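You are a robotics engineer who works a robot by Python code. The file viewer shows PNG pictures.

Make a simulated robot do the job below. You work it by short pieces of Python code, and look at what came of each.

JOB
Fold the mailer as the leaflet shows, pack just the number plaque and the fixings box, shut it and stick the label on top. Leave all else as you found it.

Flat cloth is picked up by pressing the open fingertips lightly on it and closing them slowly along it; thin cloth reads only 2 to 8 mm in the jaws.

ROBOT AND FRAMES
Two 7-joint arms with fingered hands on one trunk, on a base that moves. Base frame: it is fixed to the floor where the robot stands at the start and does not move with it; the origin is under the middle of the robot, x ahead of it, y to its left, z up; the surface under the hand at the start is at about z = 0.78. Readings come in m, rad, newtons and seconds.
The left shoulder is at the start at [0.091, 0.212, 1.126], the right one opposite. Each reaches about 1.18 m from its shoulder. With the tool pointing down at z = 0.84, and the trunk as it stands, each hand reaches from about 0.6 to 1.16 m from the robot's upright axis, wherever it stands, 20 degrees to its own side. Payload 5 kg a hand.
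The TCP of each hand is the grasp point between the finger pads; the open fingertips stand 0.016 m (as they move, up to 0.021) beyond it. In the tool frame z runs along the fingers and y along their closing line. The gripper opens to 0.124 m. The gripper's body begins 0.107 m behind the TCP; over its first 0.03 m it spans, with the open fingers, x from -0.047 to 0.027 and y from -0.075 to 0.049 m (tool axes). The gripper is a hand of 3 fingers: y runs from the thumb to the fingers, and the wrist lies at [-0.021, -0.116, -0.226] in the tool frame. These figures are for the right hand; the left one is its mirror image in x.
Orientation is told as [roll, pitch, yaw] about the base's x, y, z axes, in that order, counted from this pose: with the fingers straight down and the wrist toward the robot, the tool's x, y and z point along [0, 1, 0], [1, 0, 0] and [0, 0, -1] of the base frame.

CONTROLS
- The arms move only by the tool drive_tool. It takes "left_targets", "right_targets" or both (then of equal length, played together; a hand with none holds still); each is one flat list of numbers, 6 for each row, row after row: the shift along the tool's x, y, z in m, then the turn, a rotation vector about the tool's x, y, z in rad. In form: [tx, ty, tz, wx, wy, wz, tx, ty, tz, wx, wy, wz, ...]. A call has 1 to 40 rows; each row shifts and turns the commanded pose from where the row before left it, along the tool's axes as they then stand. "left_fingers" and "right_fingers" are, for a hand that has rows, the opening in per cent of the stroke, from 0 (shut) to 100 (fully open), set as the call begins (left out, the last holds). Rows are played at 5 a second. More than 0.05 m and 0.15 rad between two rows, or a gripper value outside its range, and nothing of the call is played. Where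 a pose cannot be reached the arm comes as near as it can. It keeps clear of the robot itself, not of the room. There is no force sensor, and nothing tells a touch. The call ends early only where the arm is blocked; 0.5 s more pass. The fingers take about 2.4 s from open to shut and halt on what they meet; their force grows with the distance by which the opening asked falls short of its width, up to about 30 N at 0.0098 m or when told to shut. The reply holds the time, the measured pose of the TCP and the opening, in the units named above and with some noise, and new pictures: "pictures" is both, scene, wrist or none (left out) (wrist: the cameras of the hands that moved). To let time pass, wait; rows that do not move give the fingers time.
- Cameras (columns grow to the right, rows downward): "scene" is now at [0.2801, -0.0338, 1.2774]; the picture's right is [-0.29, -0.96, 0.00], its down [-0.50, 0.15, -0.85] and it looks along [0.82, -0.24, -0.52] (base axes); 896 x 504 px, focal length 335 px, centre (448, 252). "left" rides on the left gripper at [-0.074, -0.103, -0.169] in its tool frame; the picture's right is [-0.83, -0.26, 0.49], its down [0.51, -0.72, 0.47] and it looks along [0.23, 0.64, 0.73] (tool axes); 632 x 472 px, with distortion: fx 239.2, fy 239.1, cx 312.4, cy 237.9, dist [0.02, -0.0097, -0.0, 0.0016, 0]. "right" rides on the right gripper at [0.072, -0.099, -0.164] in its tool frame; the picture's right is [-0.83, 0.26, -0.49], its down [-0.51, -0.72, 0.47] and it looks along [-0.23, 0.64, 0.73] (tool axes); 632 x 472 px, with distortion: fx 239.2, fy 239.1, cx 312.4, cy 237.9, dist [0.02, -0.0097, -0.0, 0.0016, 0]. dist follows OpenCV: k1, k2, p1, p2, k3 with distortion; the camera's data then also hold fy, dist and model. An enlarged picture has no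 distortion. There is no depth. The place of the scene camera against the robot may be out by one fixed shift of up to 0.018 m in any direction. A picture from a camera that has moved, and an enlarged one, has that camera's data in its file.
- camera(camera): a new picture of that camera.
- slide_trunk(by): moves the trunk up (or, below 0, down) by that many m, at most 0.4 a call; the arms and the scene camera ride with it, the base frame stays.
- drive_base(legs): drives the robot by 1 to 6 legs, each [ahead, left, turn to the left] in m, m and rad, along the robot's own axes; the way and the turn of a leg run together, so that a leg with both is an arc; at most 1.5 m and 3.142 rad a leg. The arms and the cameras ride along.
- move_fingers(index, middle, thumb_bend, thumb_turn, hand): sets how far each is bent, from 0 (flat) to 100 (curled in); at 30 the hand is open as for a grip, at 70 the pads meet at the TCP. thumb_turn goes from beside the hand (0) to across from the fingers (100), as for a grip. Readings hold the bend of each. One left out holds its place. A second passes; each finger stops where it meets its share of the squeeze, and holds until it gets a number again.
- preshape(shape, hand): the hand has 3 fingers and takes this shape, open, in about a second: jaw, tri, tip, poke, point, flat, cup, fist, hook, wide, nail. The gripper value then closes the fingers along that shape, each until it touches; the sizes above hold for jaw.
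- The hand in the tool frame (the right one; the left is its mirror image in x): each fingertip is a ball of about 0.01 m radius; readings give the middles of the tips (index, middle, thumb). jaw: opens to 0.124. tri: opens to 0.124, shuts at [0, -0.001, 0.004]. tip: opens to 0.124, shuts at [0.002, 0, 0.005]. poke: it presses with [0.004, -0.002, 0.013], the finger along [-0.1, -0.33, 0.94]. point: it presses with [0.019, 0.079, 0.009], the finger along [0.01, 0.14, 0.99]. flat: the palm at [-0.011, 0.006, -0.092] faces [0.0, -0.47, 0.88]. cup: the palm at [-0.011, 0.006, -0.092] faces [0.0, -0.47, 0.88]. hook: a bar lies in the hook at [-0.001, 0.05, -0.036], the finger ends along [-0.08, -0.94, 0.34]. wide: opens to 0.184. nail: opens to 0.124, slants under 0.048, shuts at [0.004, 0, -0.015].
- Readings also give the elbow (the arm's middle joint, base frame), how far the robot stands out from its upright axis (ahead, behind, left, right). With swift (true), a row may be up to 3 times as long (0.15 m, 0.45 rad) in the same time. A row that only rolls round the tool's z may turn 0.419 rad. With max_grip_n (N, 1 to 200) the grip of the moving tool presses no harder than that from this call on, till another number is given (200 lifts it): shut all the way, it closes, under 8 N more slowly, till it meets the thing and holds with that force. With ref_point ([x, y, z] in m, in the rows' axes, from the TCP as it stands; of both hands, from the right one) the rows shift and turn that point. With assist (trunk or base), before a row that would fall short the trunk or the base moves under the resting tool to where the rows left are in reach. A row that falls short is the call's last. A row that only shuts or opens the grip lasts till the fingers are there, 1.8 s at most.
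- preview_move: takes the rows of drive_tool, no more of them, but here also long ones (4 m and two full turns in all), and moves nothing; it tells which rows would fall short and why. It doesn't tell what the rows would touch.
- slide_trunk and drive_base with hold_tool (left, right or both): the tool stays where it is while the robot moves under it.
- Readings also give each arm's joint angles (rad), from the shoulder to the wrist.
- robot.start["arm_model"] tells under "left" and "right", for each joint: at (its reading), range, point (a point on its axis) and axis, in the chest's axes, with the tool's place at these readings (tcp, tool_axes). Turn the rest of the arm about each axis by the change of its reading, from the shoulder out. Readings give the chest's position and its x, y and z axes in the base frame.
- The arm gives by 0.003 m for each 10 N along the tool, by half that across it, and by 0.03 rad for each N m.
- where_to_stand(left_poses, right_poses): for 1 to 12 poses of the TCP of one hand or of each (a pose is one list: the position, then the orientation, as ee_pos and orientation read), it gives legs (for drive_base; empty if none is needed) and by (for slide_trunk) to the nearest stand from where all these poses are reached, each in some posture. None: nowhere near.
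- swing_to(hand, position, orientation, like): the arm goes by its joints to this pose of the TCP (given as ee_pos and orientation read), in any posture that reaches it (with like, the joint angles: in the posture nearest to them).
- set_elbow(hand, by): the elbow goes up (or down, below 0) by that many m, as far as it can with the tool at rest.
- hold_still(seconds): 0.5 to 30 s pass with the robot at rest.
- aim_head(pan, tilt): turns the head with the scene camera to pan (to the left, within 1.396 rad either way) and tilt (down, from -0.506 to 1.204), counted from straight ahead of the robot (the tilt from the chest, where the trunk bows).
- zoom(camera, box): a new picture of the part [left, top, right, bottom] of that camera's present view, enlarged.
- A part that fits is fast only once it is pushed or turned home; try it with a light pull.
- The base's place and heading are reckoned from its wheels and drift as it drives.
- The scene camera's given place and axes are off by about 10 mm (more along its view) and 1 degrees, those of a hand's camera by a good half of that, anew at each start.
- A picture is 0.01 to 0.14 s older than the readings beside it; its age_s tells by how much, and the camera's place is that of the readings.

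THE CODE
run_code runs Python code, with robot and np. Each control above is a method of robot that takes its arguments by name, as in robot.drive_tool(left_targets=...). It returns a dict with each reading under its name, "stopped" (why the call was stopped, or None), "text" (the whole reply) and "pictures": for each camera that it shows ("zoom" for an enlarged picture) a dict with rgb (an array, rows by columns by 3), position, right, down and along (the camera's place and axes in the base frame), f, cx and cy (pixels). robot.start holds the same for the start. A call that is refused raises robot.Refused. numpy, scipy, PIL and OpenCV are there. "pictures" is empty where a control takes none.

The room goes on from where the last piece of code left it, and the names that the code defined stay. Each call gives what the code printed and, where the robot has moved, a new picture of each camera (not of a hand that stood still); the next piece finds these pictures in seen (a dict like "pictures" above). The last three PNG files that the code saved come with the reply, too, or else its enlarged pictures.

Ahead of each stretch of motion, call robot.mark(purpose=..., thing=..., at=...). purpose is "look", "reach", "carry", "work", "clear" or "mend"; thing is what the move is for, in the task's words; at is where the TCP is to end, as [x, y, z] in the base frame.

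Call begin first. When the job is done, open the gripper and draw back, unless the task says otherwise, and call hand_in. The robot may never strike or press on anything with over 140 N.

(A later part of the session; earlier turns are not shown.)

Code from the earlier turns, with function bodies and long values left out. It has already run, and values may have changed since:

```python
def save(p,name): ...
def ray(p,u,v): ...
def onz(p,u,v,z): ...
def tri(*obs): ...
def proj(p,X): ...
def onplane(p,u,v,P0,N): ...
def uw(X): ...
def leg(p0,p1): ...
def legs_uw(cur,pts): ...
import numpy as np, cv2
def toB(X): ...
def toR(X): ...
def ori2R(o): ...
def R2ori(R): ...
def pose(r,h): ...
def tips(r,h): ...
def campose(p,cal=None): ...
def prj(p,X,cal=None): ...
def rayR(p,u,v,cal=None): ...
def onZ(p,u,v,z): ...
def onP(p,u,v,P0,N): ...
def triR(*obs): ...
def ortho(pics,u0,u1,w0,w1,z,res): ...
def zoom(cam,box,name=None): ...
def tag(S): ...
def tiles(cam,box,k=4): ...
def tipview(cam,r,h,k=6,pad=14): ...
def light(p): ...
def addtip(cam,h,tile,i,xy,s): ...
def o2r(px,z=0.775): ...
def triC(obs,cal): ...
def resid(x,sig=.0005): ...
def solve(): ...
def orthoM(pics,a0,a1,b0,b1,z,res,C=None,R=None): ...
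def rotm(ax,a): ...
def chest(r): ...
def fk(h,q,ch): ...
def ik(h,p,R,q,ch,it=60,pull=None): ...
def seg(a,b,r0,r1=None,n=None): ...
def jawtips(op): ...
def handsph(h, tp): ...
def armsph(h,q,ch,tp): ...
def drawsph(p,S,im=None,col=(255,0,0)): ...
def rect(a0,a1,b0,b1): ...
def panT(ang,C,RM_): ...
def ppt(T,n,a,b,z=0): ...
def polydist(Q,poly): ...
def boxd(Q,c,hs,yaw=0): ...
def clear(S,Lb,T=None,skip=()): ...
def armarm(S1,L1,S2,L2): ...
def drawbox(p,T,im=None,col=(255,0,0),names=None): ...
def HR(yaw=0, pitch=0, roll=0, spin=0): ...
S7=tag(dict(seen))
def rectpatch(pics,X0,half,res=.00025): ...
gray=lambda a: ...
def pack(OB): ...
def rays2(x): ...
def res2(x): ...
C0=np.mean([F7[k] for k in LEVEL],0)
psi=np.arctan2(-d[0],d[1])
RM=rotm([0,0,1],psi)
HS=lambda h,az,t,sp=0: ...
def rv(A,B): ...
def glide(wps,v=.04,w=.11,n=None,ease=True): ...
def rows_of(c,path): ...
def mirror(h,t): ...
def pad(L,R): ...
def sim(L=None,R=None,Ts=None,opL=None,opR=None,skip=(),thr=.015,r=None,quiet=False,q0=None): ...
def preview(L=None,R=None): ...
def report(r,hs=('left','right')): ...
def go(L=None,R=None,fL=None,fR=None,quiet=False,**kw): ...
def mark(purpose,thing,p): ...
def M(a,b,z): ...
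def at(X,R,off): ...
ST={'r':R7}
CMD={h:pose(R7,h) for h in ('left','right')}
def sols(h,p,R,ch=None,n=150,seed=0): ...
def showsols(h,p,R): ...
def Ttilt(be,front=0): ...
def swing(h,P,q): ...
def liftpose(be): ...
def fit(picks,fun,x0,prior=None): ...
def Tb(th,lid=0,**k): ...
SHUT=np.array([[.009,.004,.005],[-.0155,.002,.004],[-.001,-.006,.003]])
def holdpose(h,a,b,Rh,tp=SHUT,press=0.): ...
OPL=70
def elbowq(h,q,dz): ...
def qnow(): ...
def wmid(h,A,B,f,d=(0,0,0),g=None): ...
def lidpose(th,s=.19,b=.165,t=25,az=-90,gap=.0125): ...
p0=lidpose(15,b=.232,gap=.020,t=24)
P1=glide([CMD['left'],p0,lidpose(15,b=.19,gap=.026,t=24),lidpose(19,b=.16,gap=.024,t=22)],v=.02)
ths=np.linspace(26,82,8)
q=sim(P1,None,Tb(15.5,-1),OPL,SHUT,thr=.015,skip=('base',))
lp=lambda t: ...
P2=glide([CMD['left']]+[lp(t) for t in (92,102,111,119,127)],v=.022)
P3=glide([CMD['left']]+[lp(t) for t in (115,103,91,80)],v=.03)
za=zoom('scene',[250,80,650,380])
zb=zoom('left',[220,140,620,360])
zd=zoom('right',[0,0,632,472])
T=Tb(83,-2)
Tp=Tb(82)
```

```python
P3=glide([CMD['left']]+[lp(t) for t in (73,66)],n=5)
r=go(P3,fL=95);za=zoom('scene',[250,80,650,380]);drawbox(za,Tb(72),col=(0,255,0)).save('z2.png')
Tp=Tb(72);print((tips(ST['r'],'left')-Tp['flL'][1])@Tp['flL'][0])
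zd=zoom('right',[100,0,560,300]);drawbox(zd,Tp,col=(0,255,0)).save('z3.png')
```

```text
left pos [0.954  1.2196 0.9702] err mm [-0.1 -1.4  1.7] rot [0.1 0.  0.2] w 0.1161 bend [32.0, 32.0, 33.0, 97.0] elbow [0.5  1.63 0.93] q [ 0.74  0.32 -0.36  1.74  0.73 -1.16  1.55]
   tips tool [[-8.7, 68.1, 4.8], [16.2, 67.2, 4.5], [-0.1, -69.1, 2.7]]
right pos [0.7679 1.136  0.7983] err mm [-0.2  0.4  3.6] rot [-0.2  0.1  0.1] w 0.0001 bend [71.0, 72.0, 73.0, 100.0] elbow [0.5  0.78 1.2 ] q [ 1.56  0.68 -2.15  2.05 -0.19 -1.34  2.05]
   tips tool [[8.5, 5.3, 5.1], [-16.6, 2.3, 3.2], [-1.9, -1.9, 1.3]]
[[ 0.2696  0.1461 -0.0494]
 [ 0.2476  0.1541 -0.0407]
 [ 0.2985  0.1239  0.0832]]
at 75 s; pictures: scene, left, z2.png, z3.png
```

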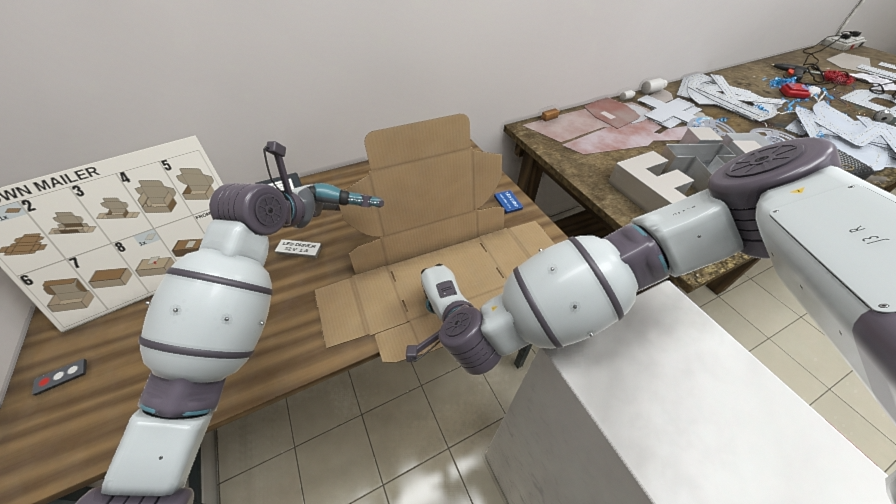

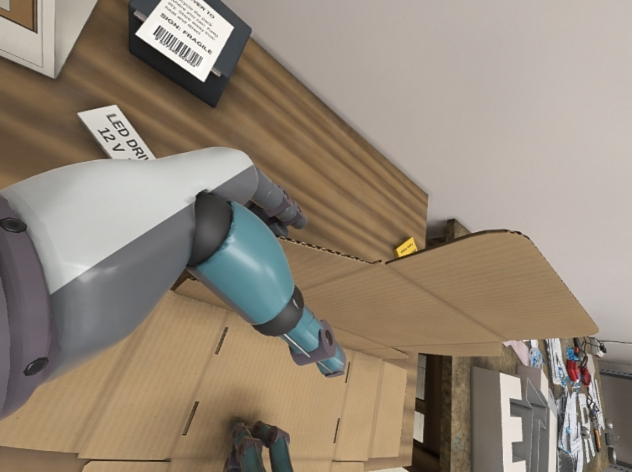

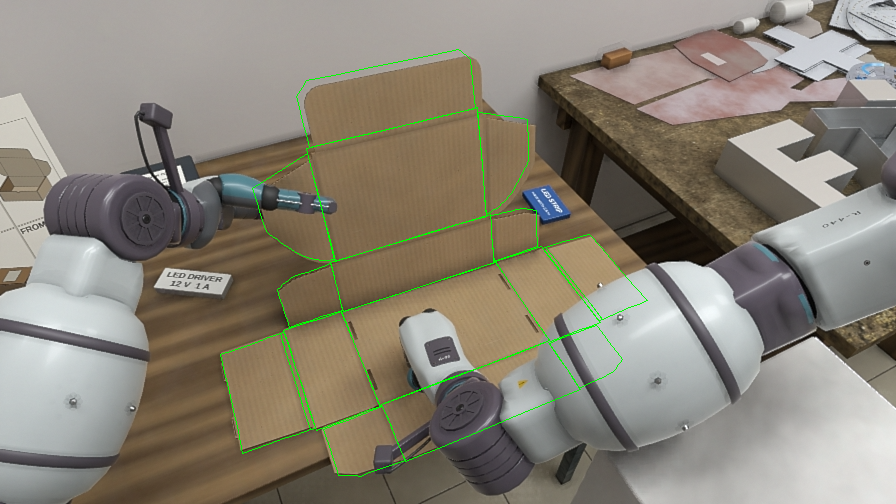

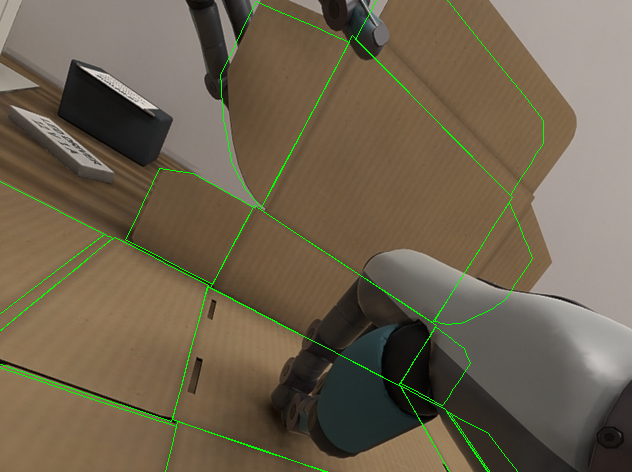

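```python
x=fit([(za,535,125,'flR',.311,-.203),(za,481,113,'lid',.345,-.1233),(za,310,151,'lid',.345,.1233),(zd,534,197,'lid',.345,-.1233),(zd,551,262,'flR',.311,-.203),(zd,161,169,'ebL',.158,.2135),(zd,257,207,'back',.1755,.1305)],lambda x:Tb(*x),[75,2])
OPL=95;offI=mirror('left',jawtips(OPL))[:2].mean(0)+[0,0,.003]
for yaw,pitch in [(-8,30),(-16,30),(-22,31)]:
    P=holdpose('right',-.055,.06,HR(yaw,pitch,0),press=.002);PR=glide([CMD['right'],P],n=8)
    P2=glide([CMD['left']]+[lp(t) for t in (78,92,102,111,119,128,137)],v=.03)
    q=sim(P2,PR,None,OPL,SHUT,thr=.03,skip=('base','table'));sim(P2[-1:],PR[-1:],Tb(135,5),OPL,SHUT,thr=.03,skip=('base','table'),q0=q)
```

```text
fit [81.8026 -6.7916] res mm [1.7 5.8 4.7 3.3 2.7 2.7 1.6]
left rows 11 ik err 0.0000 limit margin 0.38 max step 0.09 q [ 0.23  0.47 -0.42  2.13  0.59 -0.64  1.23] elbow [0.29 1.73 0.9 ]
right rows 11 ik err 0.0001 limit margin 0.39 max step 0.02 q [ 1.52  0.67 -2.17  2.03 -0.33 -1.41  2.09] elbow [0.49 0.78 1.18]
R/fore/sign -2@7
left rows 1 ik err 0.0000 limit margin 0.38 max step 0.00 q [ 0.23  0.47 -0.42  2.13  0.59 -0.64  1.23] elbow [0.29 1.73 0.9 ]
right rows 1 ik err 0.0000 limit margin 0.39 max step 0.00 q [ 1.52  0.67 -2.17  2.03 -0.33 -1.41  2.09] elbow [0.49 0.78 1.18]
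L/tip/flL -6@0; L/fing/flL -4@0; R/fore/sign -2@0; R/palm/lid 6@0; R/fing/lid 9@0; R/thumb/front 11@0; R/tip/front 16@0; L/tip/lid 17@0; R/palm/tuck 24@0; R/fing/front 27@0; L/fing/lid 29@0
left rows 11 ik err 0.0000 limit margin 0.38 max step 0.09 q [ 0.23  0.47 -0.42  2.13  0.59 -0.64  1.23] elbow [0.29 1.73 0.9 ]
right rows 11 ik err 0.0002 limit margin 0.41 max step 0.04 q [ 1.48  0.63 -2.13  2.02 -0.25 -1.56  2.11] elbow [0.5  0.8  1.16]
R/fore/sign -6@7; LR/tip/palm 22@10
left rows 1 ik err 0.0000 limit margin 0.38 max step 0.00 q [ 0.23  0.47 -0.42  2.13  0.59 -0.64  1.23] elbow [0.29 1.73 0.9 ]
right rows 1 ik err 0.0000 limit margin 0.44 max step 0.00 q [ 1.48  0.63 -2.13  2.02 -0.25 -1.56  2.11] elbow [0.5  0.8  1.16]
L/tip/flL -6@0; R/fore/sign -6@0; L/fing/flL -4@0; R/palm/lid 6@0; R/fing/lid 8@0; R/thumb/front 11@0; R/tip/front 16@0; L/tip/lid 17@0; LR/tip/palm 22@0; R/palm/tuck 24@0; R/fing/front 25@0; L/fing/lid 29@0
left rows 11 ik err 0.0000 limit margin 0.38 max step 0.09 q [ 0.23  0.47 -0.42  2.13  0.59 -0.64  1.23] elbow [0.29 1.73 0.9 ]
right rows 11 ik err 0.0002 limit margin 0.34 max step 0.06 q [ 1.45  0.59 -2.09  2.   -0.21 -1.67  2.13] elbow [0.51 0.82 1.15]
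R/fore/sign -10@7; LR/tip/palm 9@10
left rows 1 ik err 0.0000 limit margin 0.38 max step 0.00 q [ 0.23  0.47 -0.42  2.13  0.59 -0.64  1.23] elbow [0.29 1.73 0.9 ]
right rows 1 ik err 0.0000 limit margin 0.34 max step 0.00 q [ 1.45  0.59 -2.09  2.   -0.21 -1.67  2.13] elbow [0.51 0.82 1.15]
R/fore/sign -10@0; L/tip/flL -6@0; L/fing/flL -4@0; R/palm/lid 7@0; R/fing/lid 8@0; LR/tip/palm 9@0; R/thumb/front 12@0; R/tip/front 17@0; L/tip/lid 17@0; R/fing/front 24@0; R/palm/tuck 25@0; L/fing/lid 29@0
at 75 s; pictures: none, as the robot has not moved
```

```python
T=Tb(78,-3)
z1=zoom('scene',[440,140,530,250]);z2=zoom('left',[330,290,490,410]);z3=zoom('scene',[335,200,425,290])
for z,n in ((z1,'z1'),(z2,'z2'),(z3,'z3')): drawbox(z,T,col=(0,255,0),names=['ebL','ebR','base','flR']).save(n+'.png')
```

```text
at 75 s; pictures: z1.png, z2.png, z3.png
```

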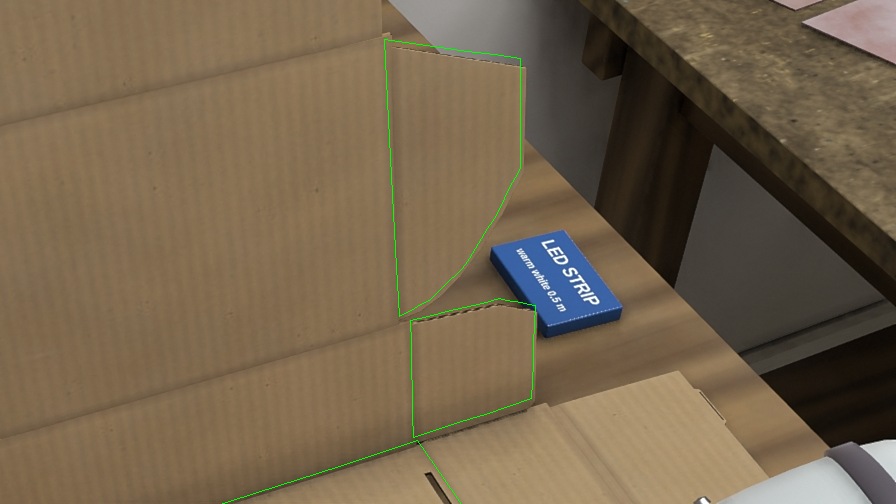

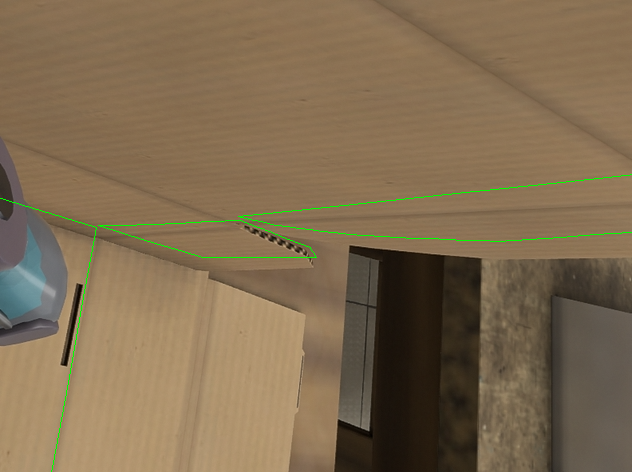

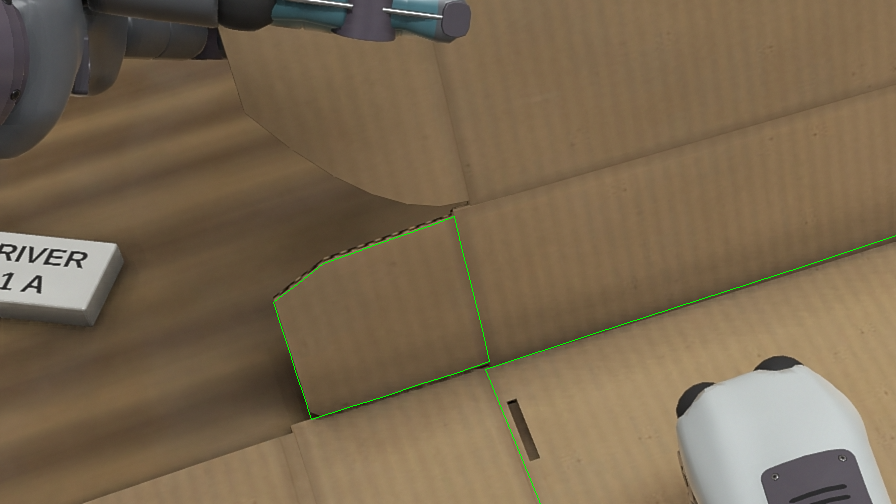

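```python
ANG={}
def setpose(x):
    global C0,RM,psi
    C0=C0+[x[0],x[1],0];psi=psi+np.radians(x[2]);RM=rotm([0,0,1],psi)
def fitbox(picks,names,apply=True,pp=(.02,.02,8),pa=40):
    def fun(x):
        a=dict(ANG);a.update(zip(names,x[3:]));return panT(a,C0+[x[0],x[1],0],rotm([0,0,1],psi+np.radians(x[2])))
    x=fit(picks,fun,[0,0,0]+[ANG.get(n,0) for n in names],list(pp)+[pa]*len(names))
    if apply: setpose(x);ANG.update(zip(names,[round(float(v),1) for v in x[3:]]))
    print('C0',C0,'psi %.1f'%np.degrees(psi),ANG);return x
TT=lambda **k: panT({**ANG,**k},C0,RM)
ANG.update(back=78,lid=-3,front=2)
x=fitbox([(z1,537,311,'ebR',.158,-.2135),(z1,430,474,'base',.0635,-.1277),(z1,548,404,'outR',.0885,-.2225),(z1,680,372,'innR',.0815,-.316),(z1,526,68,'flR',.311,-.203),(z1,390,33,'lid',.345,-.1233),(z1,411,320,'back',.1755,-.1305),
(z2,208,279,'outR',.0885,-.2225),(z2,305,314,'innR',.0815,-.316),(z2,314,266,'ebR',.158,-.2135),(z3,512,401,'base',.0635,.1277),(z3,292,425,'outL',.0885,.2225),(z3,274,301,'ebL',.158,.2135),(z3,455,210,'back',.1755,.1305),(z3,243,112,'flL',.249,.203),
(za,310,151,'lid',.345,.1233),(zd,534,197,'lid',.345,-.1233),(zd,551,262,'flR',.311,-.203),(zd,161,169,'ebL',.158,.2135),(zd,257,207,'back',.1755,.1305)],['back','lid'])
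```

```text
fit [-0.0024  0.0014 -1.0508 76.3271  0.4082] res mm [1.4 0.7 0.4 1.1 2.2 1.2 1.3 4.  1.3 0.6 1.  0.7 1.6 0.7 1.4 3.1 1.9 0.7 1.1 1.9]
C0 [0.8253 1.0779 0.7798] psi 0.4 {'back': 76.3, 'lid': 0.4, 'front': 2}
at 75 s; pictures: none, as the robot has not moved
```

```python
mark('work','mailer back wall',lp(137)[0])
r=robot.set_elbow(hand='right',by=0.06);ST['r']=r;report(r,['right'])
hp=RM.T@(CMD['right'][0]+CMD['right'][1]@[0,0,.008]-C0);print(hp)
P=holdpose('right',hp[0],hp[1],HR(-8,30,0),press=.002);PR=glide([CMD['right'],P],n=6)
P2=glide([CMD['left']]+[lp(t) for t in (78,92,102,111,119,128,136.5)],v=.025)
q=sim(P2,PR,None,OPL,SHUT,thr=.03,skip=('base','table'));sim(P2[-1:],PR[-1:],Tb(136,4),OPL,SHUT,thr=.02,skip=('base','table'),q0=q)
r=go(P2,PR);za=zoom('scene',[250,80,650,380]);drawbox(za,Tb(136,4),col=(0,255,0)).save('z1.png')
```

```text
right pos [0.7679 1.136  0.7982] err mm [-0.2  0.4  3.5] rot [-0.1  0.3  0. ] w 0.0001 bend [71.0, 72.0, 73.0, 100.0] elbow [0.55 0.81 1.25] q [ 1.73  0.57 -2.38  2.05 -0.13 -1.37  2.25]
   tips tool [[8.5, 5.3, 5.1], [-16.2, 3.4, 2.9], [-2.9, -1.5, 1.8]]
[-0.0537  0.0576  0.0076]
left rows 12 ik err 0.0000 limit margin 0.38 max step 0.08 q [ 0.24  0.47 -0.41  2.13  0.6  -0.64  1.22] elbow [0.29 1.73 0.9 ]
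right rows 12 ik err 0.0001 limit margin 0.17 max step 0.03 q [ 1.68  0.55 -2.4   2.03 -0.25 -1.46  2.28] elbow [0.55 0.82 1.23]
R/fore/sign 21@5
left rows 1 ik err 0.0000 limit margin 0.38 max step 0.00 q [ 0.24  0.47 -0.41  2.13  0.6  -0.64  1.22] elbow [0.29 1.73 0.9 ]
right rows 1 ik err 0.0000 limit margin 0.17 max step 0.00 q [ 1.68  0.55 -2.4   2.03 -0.25 -1.46  2.28] elbow [0.55 0.82 1.23]
L/tip/flL -3@0; L/fing/flL -1@0; R/palm/lid 4@0; R/fing/lid 7@0; R/thumb/front 12@0; L/tip/lid 17@0; R/tip/front 18@0
STOPPED stopped in row 7 (right hand): the arm was blocked; the commanded pose is now the measured one ['stopped in row 7 (right hand): the arm was blocked; the commanded pose is now the measured one']
left pos [0.8484 1.2234 0.9788] err mm [115.   -3.9  63.4] rot [ -0.4   0.2 -11.4] w 0.1161 bend [32.0, 32.0, 33.0, 97.0] elbow [0.41 1.68 0.91] q [ 0.51  0.4  -0.37  2.01  0.66 -0.94  1.39]
   tips tool [[-8.5, 68.9, 5.1], [15.7, 68.3, 4.9], [0.4, -70.4, 3.1]]
right pos [0.7801 1.1362 0.8177] err mm [12.8  0.5 21.7] rot [-0.3  0.3  0.6] w 0.0001 bend [71.0, 72.0, 73.0, 100.0] elbow [0.51 0.79 1.21] q [ 1.59  0.66 -2.21  2.05 -0.28 -1.42  2.12]
   tips tool [[8.5, 5.3, 5.1], [-16.0, 2.2, 3.8], [-2.9, -1.5, 1.8]]
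Traceback (most recent call last):
  File "code54", line 7, in <module>
    r=go(P2,PR);za=zoom('scene',[250,80,650,380]);drawbox(za,Tb(136,4),col=(0,255,0)).save('z1.png')
RuntimeError: stopped
at 78 s; pictures: scene, right, left
```

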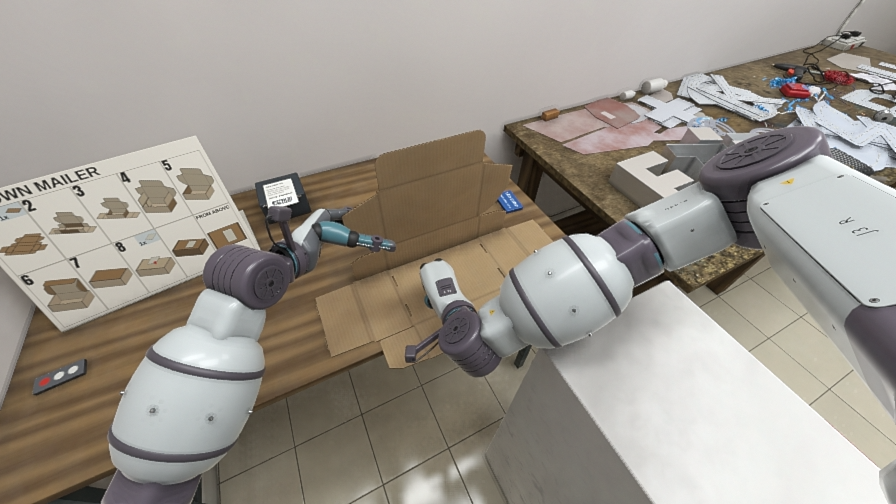

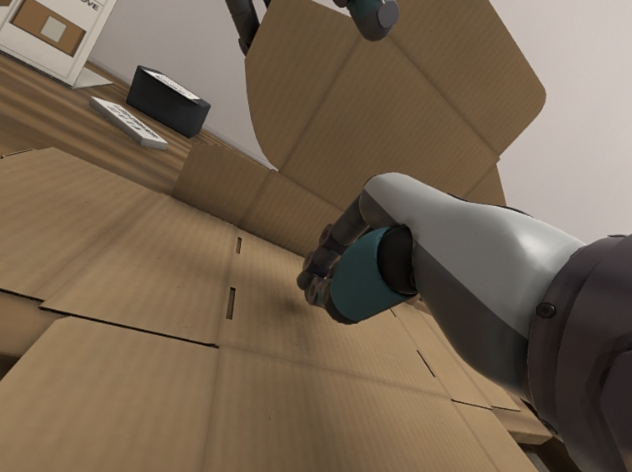

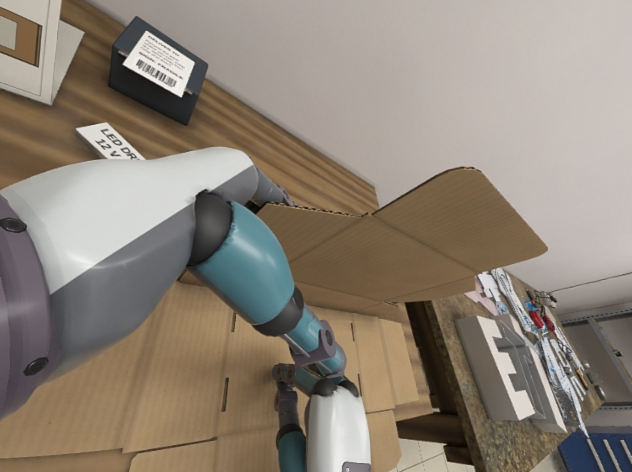

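```python
def sync():
    for h in ('left','right'): CMD[h]=pose(ST['r'],h)
sync()
za=zoom('scene',[290,110,590,390],'z1.png');zd=zoom('right',[0,0,632,472],'z2.png');zb=zoom('left',[0,130,632,472],'z3.png')
print(onZ(dict(seen['scene'],cam='scene'),541,346,.94),onZ(S7['scene'],541,346,.94))
```

```text
[0.5224 1.0364 0.94  ] [0.5231 1.0367 0.94  ]
at 78 s; pictures: z1.png, z2.png, z3.png
```

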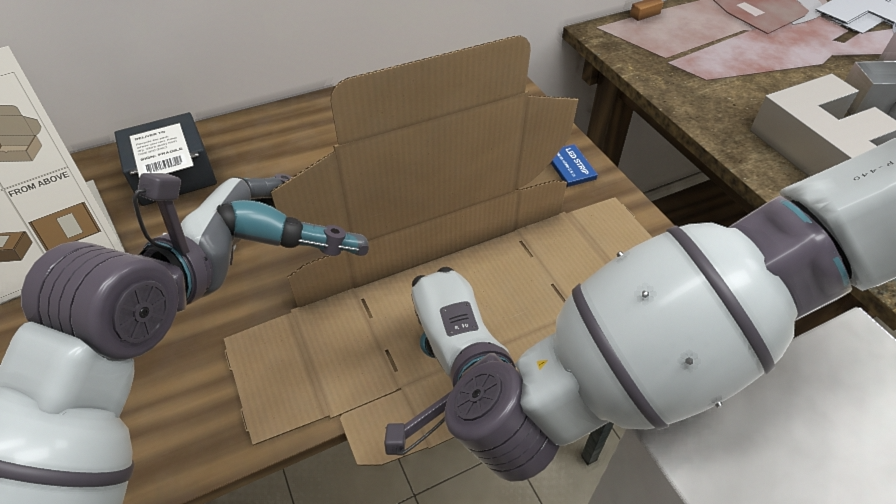

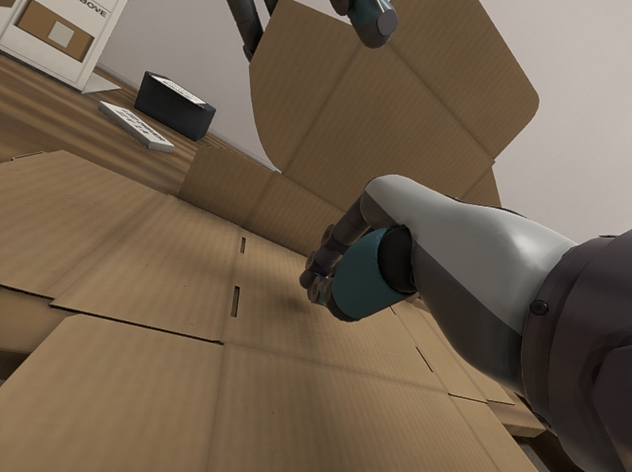

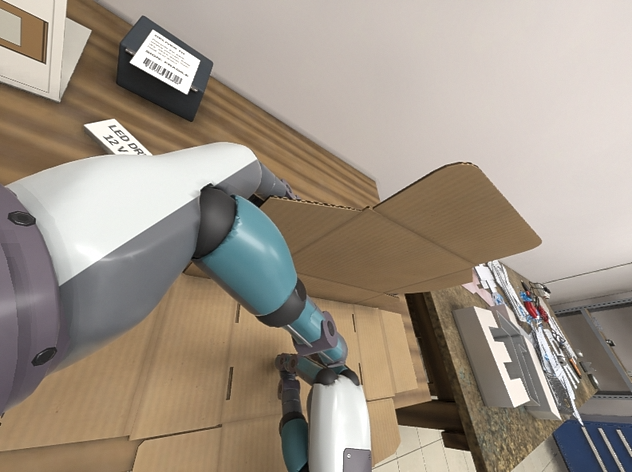

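```python
ANG.update(back=88)
x=fitbox([(za,225,339,'innL',.0815,.316),(za,253,443,'innL',-.0815,.316),(za,615,198,'innR',.0815,-.316),(za,366,309,'base',.046,.1277),(za,392,361,'base',-.046,.1277),(za,526,249,'base',.046,-.1277),(za,578,99,'flR',.311,-.203),(za,334,146,'lid',.345,.1233),
(zd,243,244,'base',.046,.1277),(zd,235,301,'base',-.046,.1277),(zd,424,359,'base',-.046,-.1277),(zd,280,0,'flL',.311,.203),(zd,495,161,'lid',.345,-.1233),(zb,268,197,'flL',.311,.203),(zb,230,382,'base',-.046,.1277)],['back','lid'])
def relax(h,q):
    # the controller lets joint 3 drift off its end
    q=np.array(q)
    while q[2]<-2.17: q=elbowq(h,q,-.012)
    return q
def signclear(h,q): 
    S,Lb=armsph(h,q,chest(ST['r']),SHUT);return min((d,k[0]) for k,d in clear(S,Lb).items() if k[1]=='sign')
for du,dw in [(0,0),(.02,0),(.02,.07),(.05,0),(.05,.07)]:
  for yaw,pitch,roll in [(-8,24,0),(-8,30,0),(10,30,0),(25,25,-12),(40,18,-22),(55,10,-30)]:
    P=holdpose('right',-.055,.06,HR(yaw,pitch,roll));P=(P[0]+[du,dw,0],P[1])
    q=sim(None,glide([CMD['right'],P]),None,None,SHUT,quiet=True)['right'];q=relax('right',elbowq('right',q,.05))
    S,Lb=armsph('right',q,chest(ST['r']),SHUT);c=clear(S,Lb,panT(dict(back=136,lid=4),C0+[du,dw,0],RM))
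    print(du,dw,yaw,pitch,roll,'sign %.0f'%(1000*signclear('right',q)[0]),'lid %.0f'%(1000*min(d for k,d in c.items() if k[1] in('lid','tuck','back','flL','flR'))),np.round(q,2))
```

```text
fit [ -0.006   -0.0023   3.1638 100.5435 -14.2569] res mm [1.6 2.2 2.9 2.  1.  1.5 2.5 0.9 2.3 0.8 0.6 3.7 2.8 3.6 0.9]
C0 [0.8192 1.0756 0.7798] psi 3.5 {'back': 100.5, 'lid': -14.3, 'front': 2}
0 0 -8 24 0 sign 19 lid -7 [ 1.54  0.7  -2.16  2.06 -0.21 -1.35  2.05]
0 0 -8 30 0 sign -4 lid 3 [ 1.49  0.7  -2.15  2.05 -0.35 -1.41  2.07]
0 0 10 30 0 sign -23 lid 3 [ 1.48  0.84 -2.12  2.04 -0.55 -1.01  2.  ]
0 0 25 25 -12 sign -13 lid -1 [ 1.53  0.84 -2.13  2.04 -0.46 -0.91  1.72]
0 0 40 18 -22 sign 0 lid -0 [ 1.59  0.84 -2.15  2.05 -0.36 -0.79  1.42]
0 0 55 10 -30 sign 16 lid -0 [ 1.61  0.84 -2.13  2.04 -0.24 -0.66  1.06]
0.02 0 -8 24 0 sign 24 lid -7 [ 1.56  0.68 -2.15  2.03 -0.19 -1.32  2.04]
0.02 0 -8 30 0 sign -1 lid 3 [ 1.5   0.69 -2.14  2.02 -0.33 -1.38  2.07]
0.02 0 10 30 0 sign -6 lid 3 [ 1.52  0.81 -2.14  2.   -0.53 -0.99  2.03]
0.02 0 25 25 -12 sign 5 lid -1 [ 1.55  0.82 -2.13  2.   -0.44 -0.88  1.73]
0.02 0 40 18 -22 sign 19 lid -1 [ 1.6   0.81 -2.14  2.   -0.34 -0.76  1.42]
0.02 0 55 10 -30 sign 34 lid -0 [ 1.65  0.81 -2.16  2.   -0.24 -0.64  1.1 ]
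0.02 0.07 -8 24 0 sign 32 lid -7 [ 1.56  0.53 -2.16  2.   -0.11 -1.43  2.07]
0.02 0.07 -8 30 0 sign 8 lid 3 [ 1.51  0.53 -2.15  1.99 -0.25 -1.5   2.08]
0.02 0.07 10 30 0 sign 4 lid 2 [ 1.52  0.67 -2.16  2.   -0.45 -1.12  2.01]
0.02 0.07 25 25 -12 sign 25 lid -1 [ 1.57  0.67 -2.16  2.01 -0.37 -1.02  1.74]
0.02 0.07 40 18 -22 sign 45 lid -1 [ 1.61  0.67 -2.16  2.01 -0.28 -0.9   1.44]
0.02 0.07 55 10 -30 sign 62 lid 0 [ 1.65  0.67 -2.17  2.   -0.18 -0.77  1.12]
0.05 0 -8 24 0 sign 39 lid -7 [ 1.6   0.65 -2.17  1.97 -0.14 -1.27  2.07]
0.05 0 -8 30 0 sign 12 lid 3 [ 1.53  0.65 -2.14  1.96 -0.29 -1.34  2.08]
0.05 0 10 30 0 sign 10 lid 3 [ 1.53  0.78 -2.12  1.94 -0.5  -0.95  2.03]
0.05 0 25 25 -12 sign 32 lid -1 [ 1.59  0.77 -2.16  1.94 -0.42 -0.85  1.77]
0.05 0 40 18 -22 sign 49 lid -1 [ 1.63  0.77 -2.15  1.94 -0.32 -0.73  1.46]
0.05 0 55 10 -30 sign 63 lid -0 [ 1.65  0.78 -2.13  1.93 -0.19 -0.59  1.08]
0.05 0.07 -8 24 0 sign 46 lid -7 [ 1.58  0.51 -2.14  1.94 -0.08 -1.38  2.07]
0.05 0.07 -8 30 0 sign 25 lid 3 [ 1.54  0.5  -2.16  1.94 -0.21 -1.45  2.1 ]
0.05 0.07 10 30 0 sign 16 lid 2 [ 1.54  0.64 -2.14  1.94 -0.42 -1.07  2.01]
0.05 0.07 25 25 -12 sign 36 lid -1 [ 1.58  0.64 -2.15  1.95 -0.34 -0.97  1.74]
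0.05 0.07 40 18 -22 sign 58 lid -1 [ 1.63  0.64 -2.15  1.94 -0.25 -0.85  1.45]
0.05 0.07 55 10 -30 sign 74 lid -0 [ 1.66  0.64 -2.15  1.94 -0.15 -0.72  1.12]
at 78 s; pictures: none, as the robot has not moved
```

```python
ANG.update(back=88,lid=0)
RH3=HR(50,14,-29);P=holdpose('right',-.055,.055,RH3,press=.002)
PR=glide([CMD['right'],(P[0]+[0,0,.022],RH3)]);PR+=glide([PR[-1],P],n=3)
q=sim(None,PR,TT(),OPL,SHUT,thr=.03,skip=('base',));preview(None,PR)
D=np.array([.012,.06,0]);PR2=glide([P,(P[0]+D,P[1])],v=.012);PL2=glide([CMD['left'],(CMD['left'][0]+D,CMD['left'][1])],n=len(PR2))
sim(PL2,PR2,None,OPL,SHUT,thr=.05,skip=('table',),q0=q)
mark('mend','hold on the mailer base',P[0]);r=go(None,PR)
```

```text
right rows 14 ik err 0.0001 limit margin 0.03 max step 0.07 q [ 1.87  0.65 -2.53  2.04 -0.47 -0.85  1.62] elbow [0.53 0.78 1.31]
L/fing/flL -12@0; L/tip/flL -5@0; R/tip/table -0@13; R/wrist/sign 2@6; L/tip/lid 9@0; R/fing/table 10@13; R/thumb/table 11@13; R/thumb/front 16@13; L/fing/lid 19@0; R/tip/front 20@13; R/fing/front 22@13; R/fore/sign 24@2
preview: every row is in reach
left rows 8 ik err 0.0002 limit margin 0.50 max step 0.02 q [ 0.49  0.51 -0.31  2.01  0.8  -0.91  1.33] elbow [0.4  1.73 0.93]
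right rows 8 ik err 0.0002 limit margin 0.04 max step 0.02 q [ 1.84  0.52 -2.48  2.02 -0.36 -0.91  1.59] elbow [0.56 0.82 1.3 ]
R/wrist/sign 7@0; R/fore/sign 45@0
left pos [0.8482 1.2231 0.977 ] err mm [-0.3 -0.3 -1.8] rot [0. 0. 0.] w 0.1161 bend [32.0, 32.0, 33.0, 97.0] elbow [0.41 1.68 0.91] q [ 0.51  0.4  -0.37  2.01  0.66 -0.94  1.39]
   tips tool [[-8.5, 68.9, 5.1], [15.7, 68.3, 4.9], [0.4, -70.4, 3.1]]
right pos [0.7573 1.1292 0.8017] err mm [0.4 0.9 3.9] rot [-0.3 -0.2  0.2] w 0.0001 bend [71.0, 72.0, 73.0, 100.0] elbow [0.45 0.73 1.23] q [ 1.61  0.84 -2.17  2.05 -0.36 -0.73  1.25]
   tips tool [[8.5, 5.3, 5.1], [-16.0, 2.2, 3.8], [-2.9, -1.5, 1.8]]
at 82 s; pictures: scene, right
```

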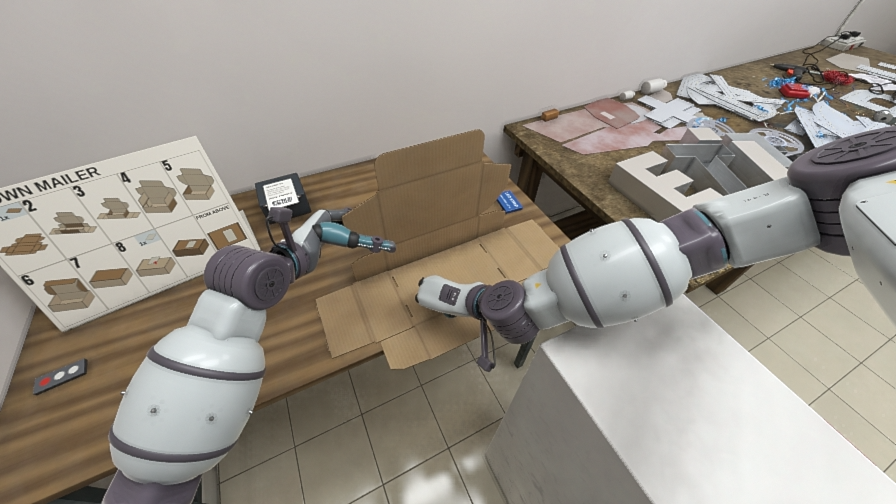

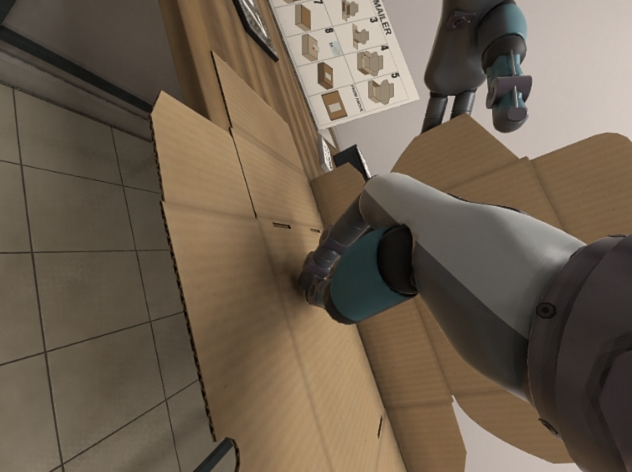

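```python
s=open('mot.py').read()
s=s.replace("qn,e=ik(h,*P[i],q[h],ch);lim","qn,e=ik(h,*P[i],q[h],ch);qn=soft(h,qn,*P[i],ch);lim")
s=s.replace("    return q\ndef preview","""    ST['worst']=worst
    ST['risk']=[(k,round(d*1000),i) for k,(d,i) in worst.items() if (k[0]=='LR' and d<.006) or (k[0]!='LR' and k[2] in ('sign','wallL','wallB','leaflet') and d<.018 and i>0)]+[(h,'ik') for h in info if info[h][0]>.003]
    return q
def soft(h,q,p,R,ch):
    lim=KM[h]['lim']
    cost=lambda q:(np.maximum(0,.4-np.minimum(q-lim[:,0],lim[:,1]-q))**2).sum()
    for k in range(8):
        c=cost(q)
        if c<1e-4: break
        x,_,P,A=fk(h,q,ch);n=np.linalg.svd(np.concatenate([np.cross(A,x-P),A],1).T)[2][-1]
        a,b=cost(q+.03*n),cost(q-.03*n)
        if min(a,b)>c-2e-4: break
        q,_=ik(h,p,R,q+(.03 if a<b else -.03)*n,ch)
    return q
def safe():
    if ST['risk']: raise RuntimeError('risk '+str(ST['risk']))
def preview""")
open('mot.py','w').write(s);exec(s)
D=np.array([.02,.06,0]);P=CMD['right'];PR2=glide([P,(P[0]+D,P[1])],v=.012);PL2=glide([CMD['left'],(CMD['left'][0]+D,CMD['left'][1])],n=len(PR2))
q=sim(PL2,PR2,None,OPL,SHUT,thr=.05,skip=('table',));print(signclear('right',qnow()['right']),signclear('right',q['right']))
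mark('carry','mailer',PR2[-1][0]);r=go(PL2,PR2)
C0=C0+D
za=zoom('scene',[260,110,560,390]);drawbox(za,TT(),col=(0,255,0)).save('z1.png')
```

```text
left rows 8 ik err 0.0002 limit margin 0.50 max step 0.03 q [ 0.5   0.51 -0.31  1.99  0.81 -0.9   1.32] elbow [0.41 1.73 0.93]
right rows 8 ik err 0.0001 limit margin 0.40 max step 0.02 q [ 1.61  0.7  -2.15  2.   -0.28 -0.81  1.24] elbow [0.5  0.77 1.22]
R/wrist/sign 4@0; R/fore/sign 30@0
(0.002653662979498407, np.str_('wrist')) (0.04460229436241139, np.str_('fore'))
left pos [0.8686 1.2842 0.9775] err mm [ 0.1  0.7 -1.3] rot [ 0. -0.  0.] w 0.1161 bend [32.0, 32.0, 33.0, 97.0] elbow [0.41 1.73 0.93] q [ 0.5   0.5  -0.31  1.98  0.81 -0.9   1.32]
   tips tool [[-8.5, 68.9, 5.1], [15.7, 68.3, 4.9], [0.4, -70.4, 3.1]]
right pos [0.7764 1.1874 0.8002] err mm [-0.5 -0.9  2.4] rot [-0.1  0.1 -0.1] w 0.0001 bend [71.0, 72.0, 73.0, 100.0] elbow [0.5  0.77 1.22] q [ 1.61  0.7  -2.15  2.01 -0.28 -0.81  1.24]
   tips tool [[9.2, 4.7, 3.6], [-15.9, 3.0, 2.8], [-1.6, -2.6, 0.8]]
at 84 s; pictures: scene, right, left, z1.png
```

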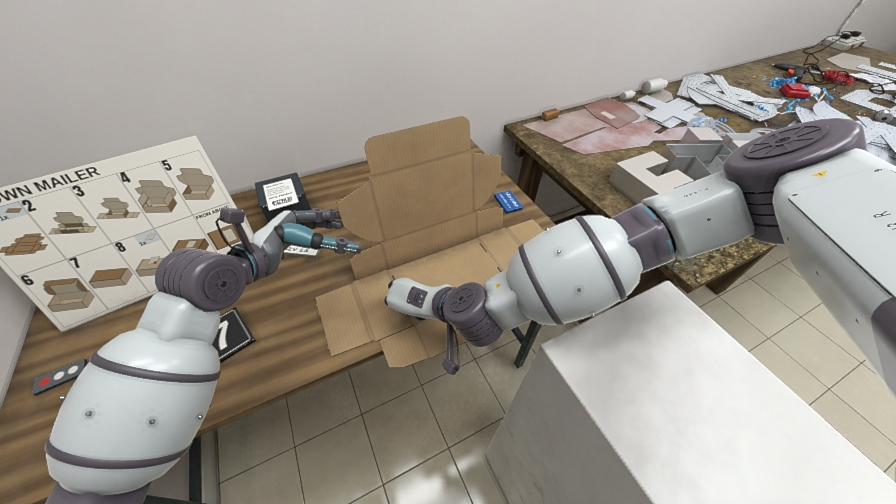

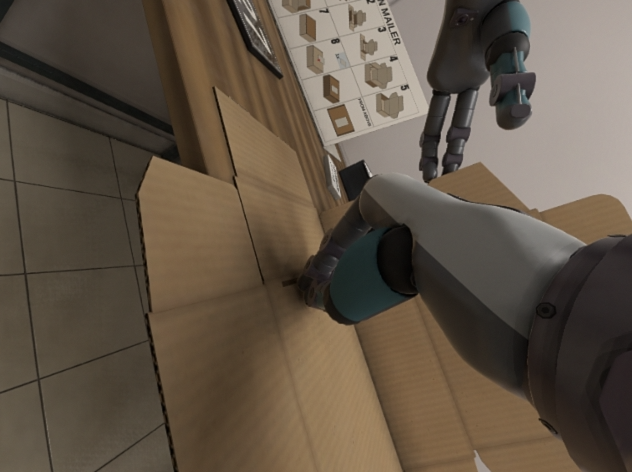

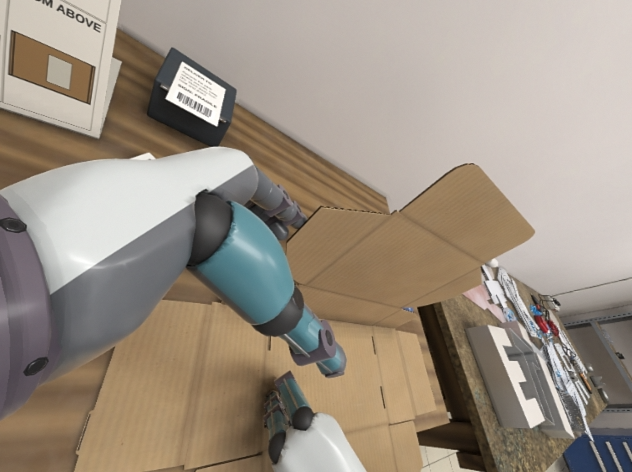

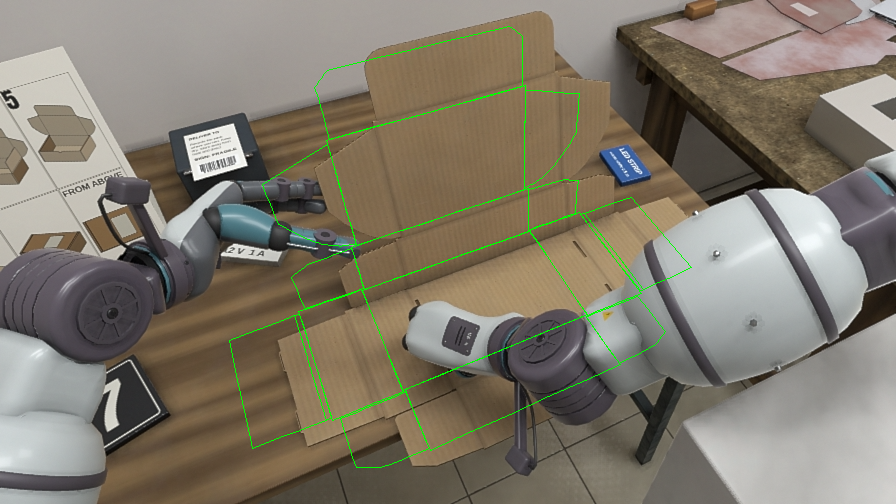

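```python
C0=C0-D;ANG.update(back=78,lid=0);zb=zoom('left',[0,130,632,472]);
x=fitbox([(za,279,340,'innL',.0815,.316),(za,307,444,'innL',-.0815,.316),(za,667,198,'innR',.0815,-.316),(za,580,249,'base',.046,-.1277),(za,610,82,'flR',.311,-.203),(za,374,123,'lid',.345,.1233),(za,340,268,'ebL',.158,.2135),(za,613,176,'ebR',.158,-.2135)],['back','lid'])
print('R tips',RM.T@(CMD['right'][0]+CMD['right'][1]@[0,0,.008]-C0),'L',(tips(ST['r'],'left')-TT()['flL'][1])@TT()['flL'][0])
for op in (95,60):
  offI=mirror('left',jawtips(op))[:2].mean(0)+[0,0,.003]
  for (a,b,ori) in [(-.055,.10,(50,14,-29)),(-.055,.085,(50,14,-29)),(-.05,.10,(60,14,-34)),(-.05,.09,(70,18,-34))]:
    P=holdpose('right',a,b,HR(*ori),press=.002);PR=glide([CMD['right'],P],n=6)
    P2=glide([CMD['left']]+[lp(t) for t in (78,92,102,111,119,128,136.5)],v=.025)
    print('--',op,a,b,ori);q=sim(P2,PR,None,op,SHUT,quiet=True);rk=ST['risk'];sim(P2[-1:],PR[-1:],TT(back=136,lid=4),op,SHUT,quiet=True,skip=('base','table','front'),q0=q)
    print(rk,'; '.join('%s %.0f'%('/'.join(map(str,k)),d*1000) for k,(d,i) in sorted(ST['worst'].items(),key=lambda x:x[1][0]) if d<.035 and k[0]!='L'))
```

```text
fit [-0.0008  0.0009  0.1131 75.7442  4.7603] res mm [2.2 2.3 3.6 0.4 2.4 1.5 3.2 2.4]
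C0 [0.8184 1.0765 0.7798] psi 3.6 {'back': 75.7, 'lid': 4.8, 'front': 2}
R tips [-0.0303  0.1128  0.0113] L [[ 0.2776  0.1998 -0.006 ]
 [ 0.2555  0.2091 -0.0028]
 [ 0.2836  0.1977  0.1335]]
-- 95 -0.055 0.1 (50, 14, -29)
[] R/fing/flL 8; R/palm/flL 9; R/fing/lid 10; R/palm/lid 11; R/wrist/tuck 14; R/tip/outL 15; R/fing/outL 15; R/palm/tuck 15; LR/tip/palm 17; R/wrist/sign 23; R/fing/efL 28; R/tip/efL 30; R/thumb/outL 31; R/fore/sign 31; R/thumb/efL 34
-- 95 -0.055 0.085 (50, 14, -29)
[(('R', np.str_('wrist'), 'sign'), 13, 5)] R/fing/lid 8; R/palm/lid 9; R/palm/flL 9; R/fing/flL 9; R/wrist/sign 13; R/wrist/tuck 14; R/palm/tuck 15; R/fing/outL 27; LR/tip/palm 29; R/tip/outL 30; R/fore/sign 30
-- 95 -0.05 0.1 (60, 14, -34)
[(('R', np.str_('wrist'), 'sign'), 13, 5)] R/wrist/sign 13; R/fing/flL 15; R/wrist/tuck 15; R/fing/outL 15; R/tip/outL 16; R/fing/lid 17; R/palm/flL 17; R/palm/lid 18; R/palm/tuck 19; LR/tip/palm 20; R/fore/sign 25; R/fing/efL 29; R/thumb/outL 32; R/tip/efL 33
-- 95 -0.05 0.09 (70, 18, -34)
[(('R', np.str_('wrist'), 'sign'), 18, 3)] R/wrist/tuck 15; R/wrist/sign 19; R/fore/sign 19; R/fing/lid 20; R/palm/tuck 21; R/palm/lid 22; R/fing/flL 23; R/fing/outL 25; R/palm/flL 25; R/tip/outL 26; R/fing/efL 33; R/fore/tuck 34; LR/tip/palm 35
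-- 60 -0.055 0.1 (50, 14, -29)
[(('LR', 'tip', 'palm'), -6, 11)] LR/tip/palm -6; R/fing/flL 8; R/palm/flL 9; R/fing/lid 10; R/palm/lid 11; R/wrist/tuck 14; R/tip/outL 15; R/fing/outL 15; R/palm/tuck 15; R/wrist/sign 23; R/fing/efL 28; R/tip/efL 30; R/thumb/outL 31; R/fore/sign 31; R/thumb/efL 34
-- 60 -0.055 0.085 (50, 14, -29)
[(('R', np.str_('wrist'), 'sign'), 13, 5), (('LR', 'tip', 'palm'), 4, 10)] LR/tip/palm 5; R/fing/lid 8; R/palm/lid 9; R/palm/flL 9; R/fing/flL 9; R/wrist/sign 13; R/wrist/tuck 14; R/palm/tuck 15; R/fing/outL 27; R/tip/outL 30; R/fore/sign 30
-- 60 -0.05 0.1 (60, 14, -34)
[(('R', np.str_('wrist'), 'sign'), 13, 5), (('LR', 'tip', 'palm'), -6, 11)] LR/tip/palm -6; R/wrist/sign 13; R/fing/flL 15; R/wrist/tuck 15; R/fing/outL 15; R/tip/outL 16; R/fing/lid 17; R/palm/flL 17; R/palm/lid 18; R/palm/tuck 19; R/fore/sign 25; R/fing/efL 29; R/thumb/outL 32; R/tip/efL 33
-- 60 -0.05 0.09 (70, 18, -34)
[(('R', np.str_('wrist'), 'sign'), 18, 3)] LR/tip/palm 14; R/wrist/tuck 15; R/wrist/sign 19; R/fore/sign 19; R/fing/lid 20; R/palm/tuck 21; R/palm/lid 22; R/fing/flL 23; R/fing/outL 25; R/palm/flL 25; R/tip/outL 26; R/fing/efL 33; R/fore/tuck 34
at 84 s; pictures: 185_zoom.png
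```

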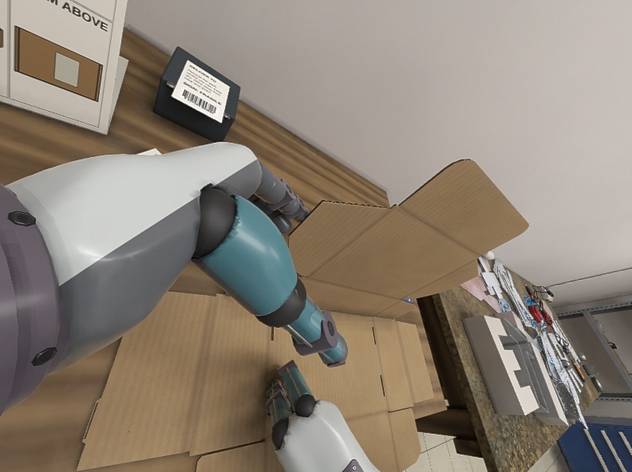

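```python
OPL=95;offI=mirror('left',jawtips(OPL))[:2].mean(0)+[0,0,.003]
P=holdpose('right',-.051,.106,RH3,press=.002);PR=glide([CMD['right'],P],n=6)
P2=glide([CMD['left'],lidpose(74,s=.175,b=.2,t=22,gap=.016),lidpose(74,s=.175,b=.155,t=22,gap=.016)]+[lp(t) for t in (84,94,103,111,119,128,136)],v=.025)
q=sim(P2,PR,None,OPL,SHUT,thr=.03,skip=('table',));safe()
mark('work','mailer back wall',P2[-1][0]);r=go(P2,PR);za=zoom('scene',[250,80,650,380]);drawbox(za,TT(back=135,lid=4),col=(0,255,0)).save('z1.png')
```

```text
left rows 14 ik err 0.0001 limit margin 0.36 max step 0.09 q [ 0.21  0.48 -0.43  2.16  0.56 -0.64  1.26] elbow [0.29 1.74 0.9 ]
right rows 14 ik err 0.0000 limit margin 0.40 max step 0.01 q [ 1.6   0.73 -2.16  2.05 -0.31 -0.83  1.24] elbow [0.49 0.76 1.22]
LR/tip/palm 11@11
left pos [0.7184 1.2232 0.9148] err mm [-1.  -1.1 -1.6] rot [-0.2  0.  -0. ] w 0.1166 bend [32.0, 31.0, 33.0, 97.0] elbow [0.28 1.73 0.9 ] q [ 0.21  0.47 -0.42  2.16  0.55 -0.64  1.25]
   tips tool [[-8.5, 68.9, 5.1], [14.7, 70.6, 4.4], [0.4, -70.4, 3.1]]
right pos [0.7557 1.18   0.7984] err mm [-1.1 -0.2  0.6] rot [-0.1  0.1 -0.1] w 0.0001 bend [70.0, 71.0, 70.0, 100.0] elbow [0.48 0.76 1.22] q [ 1.6   0.74 -2.15  2.05 -0.31 -0.83  1.23]
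   tips tool [[8.9, 4.9, 4.7], [-15.7, 3.6, 3.3], [-2.1, -5.1, 1.9]]
at 87 s; pictures: scene, right, left, z1.png
```

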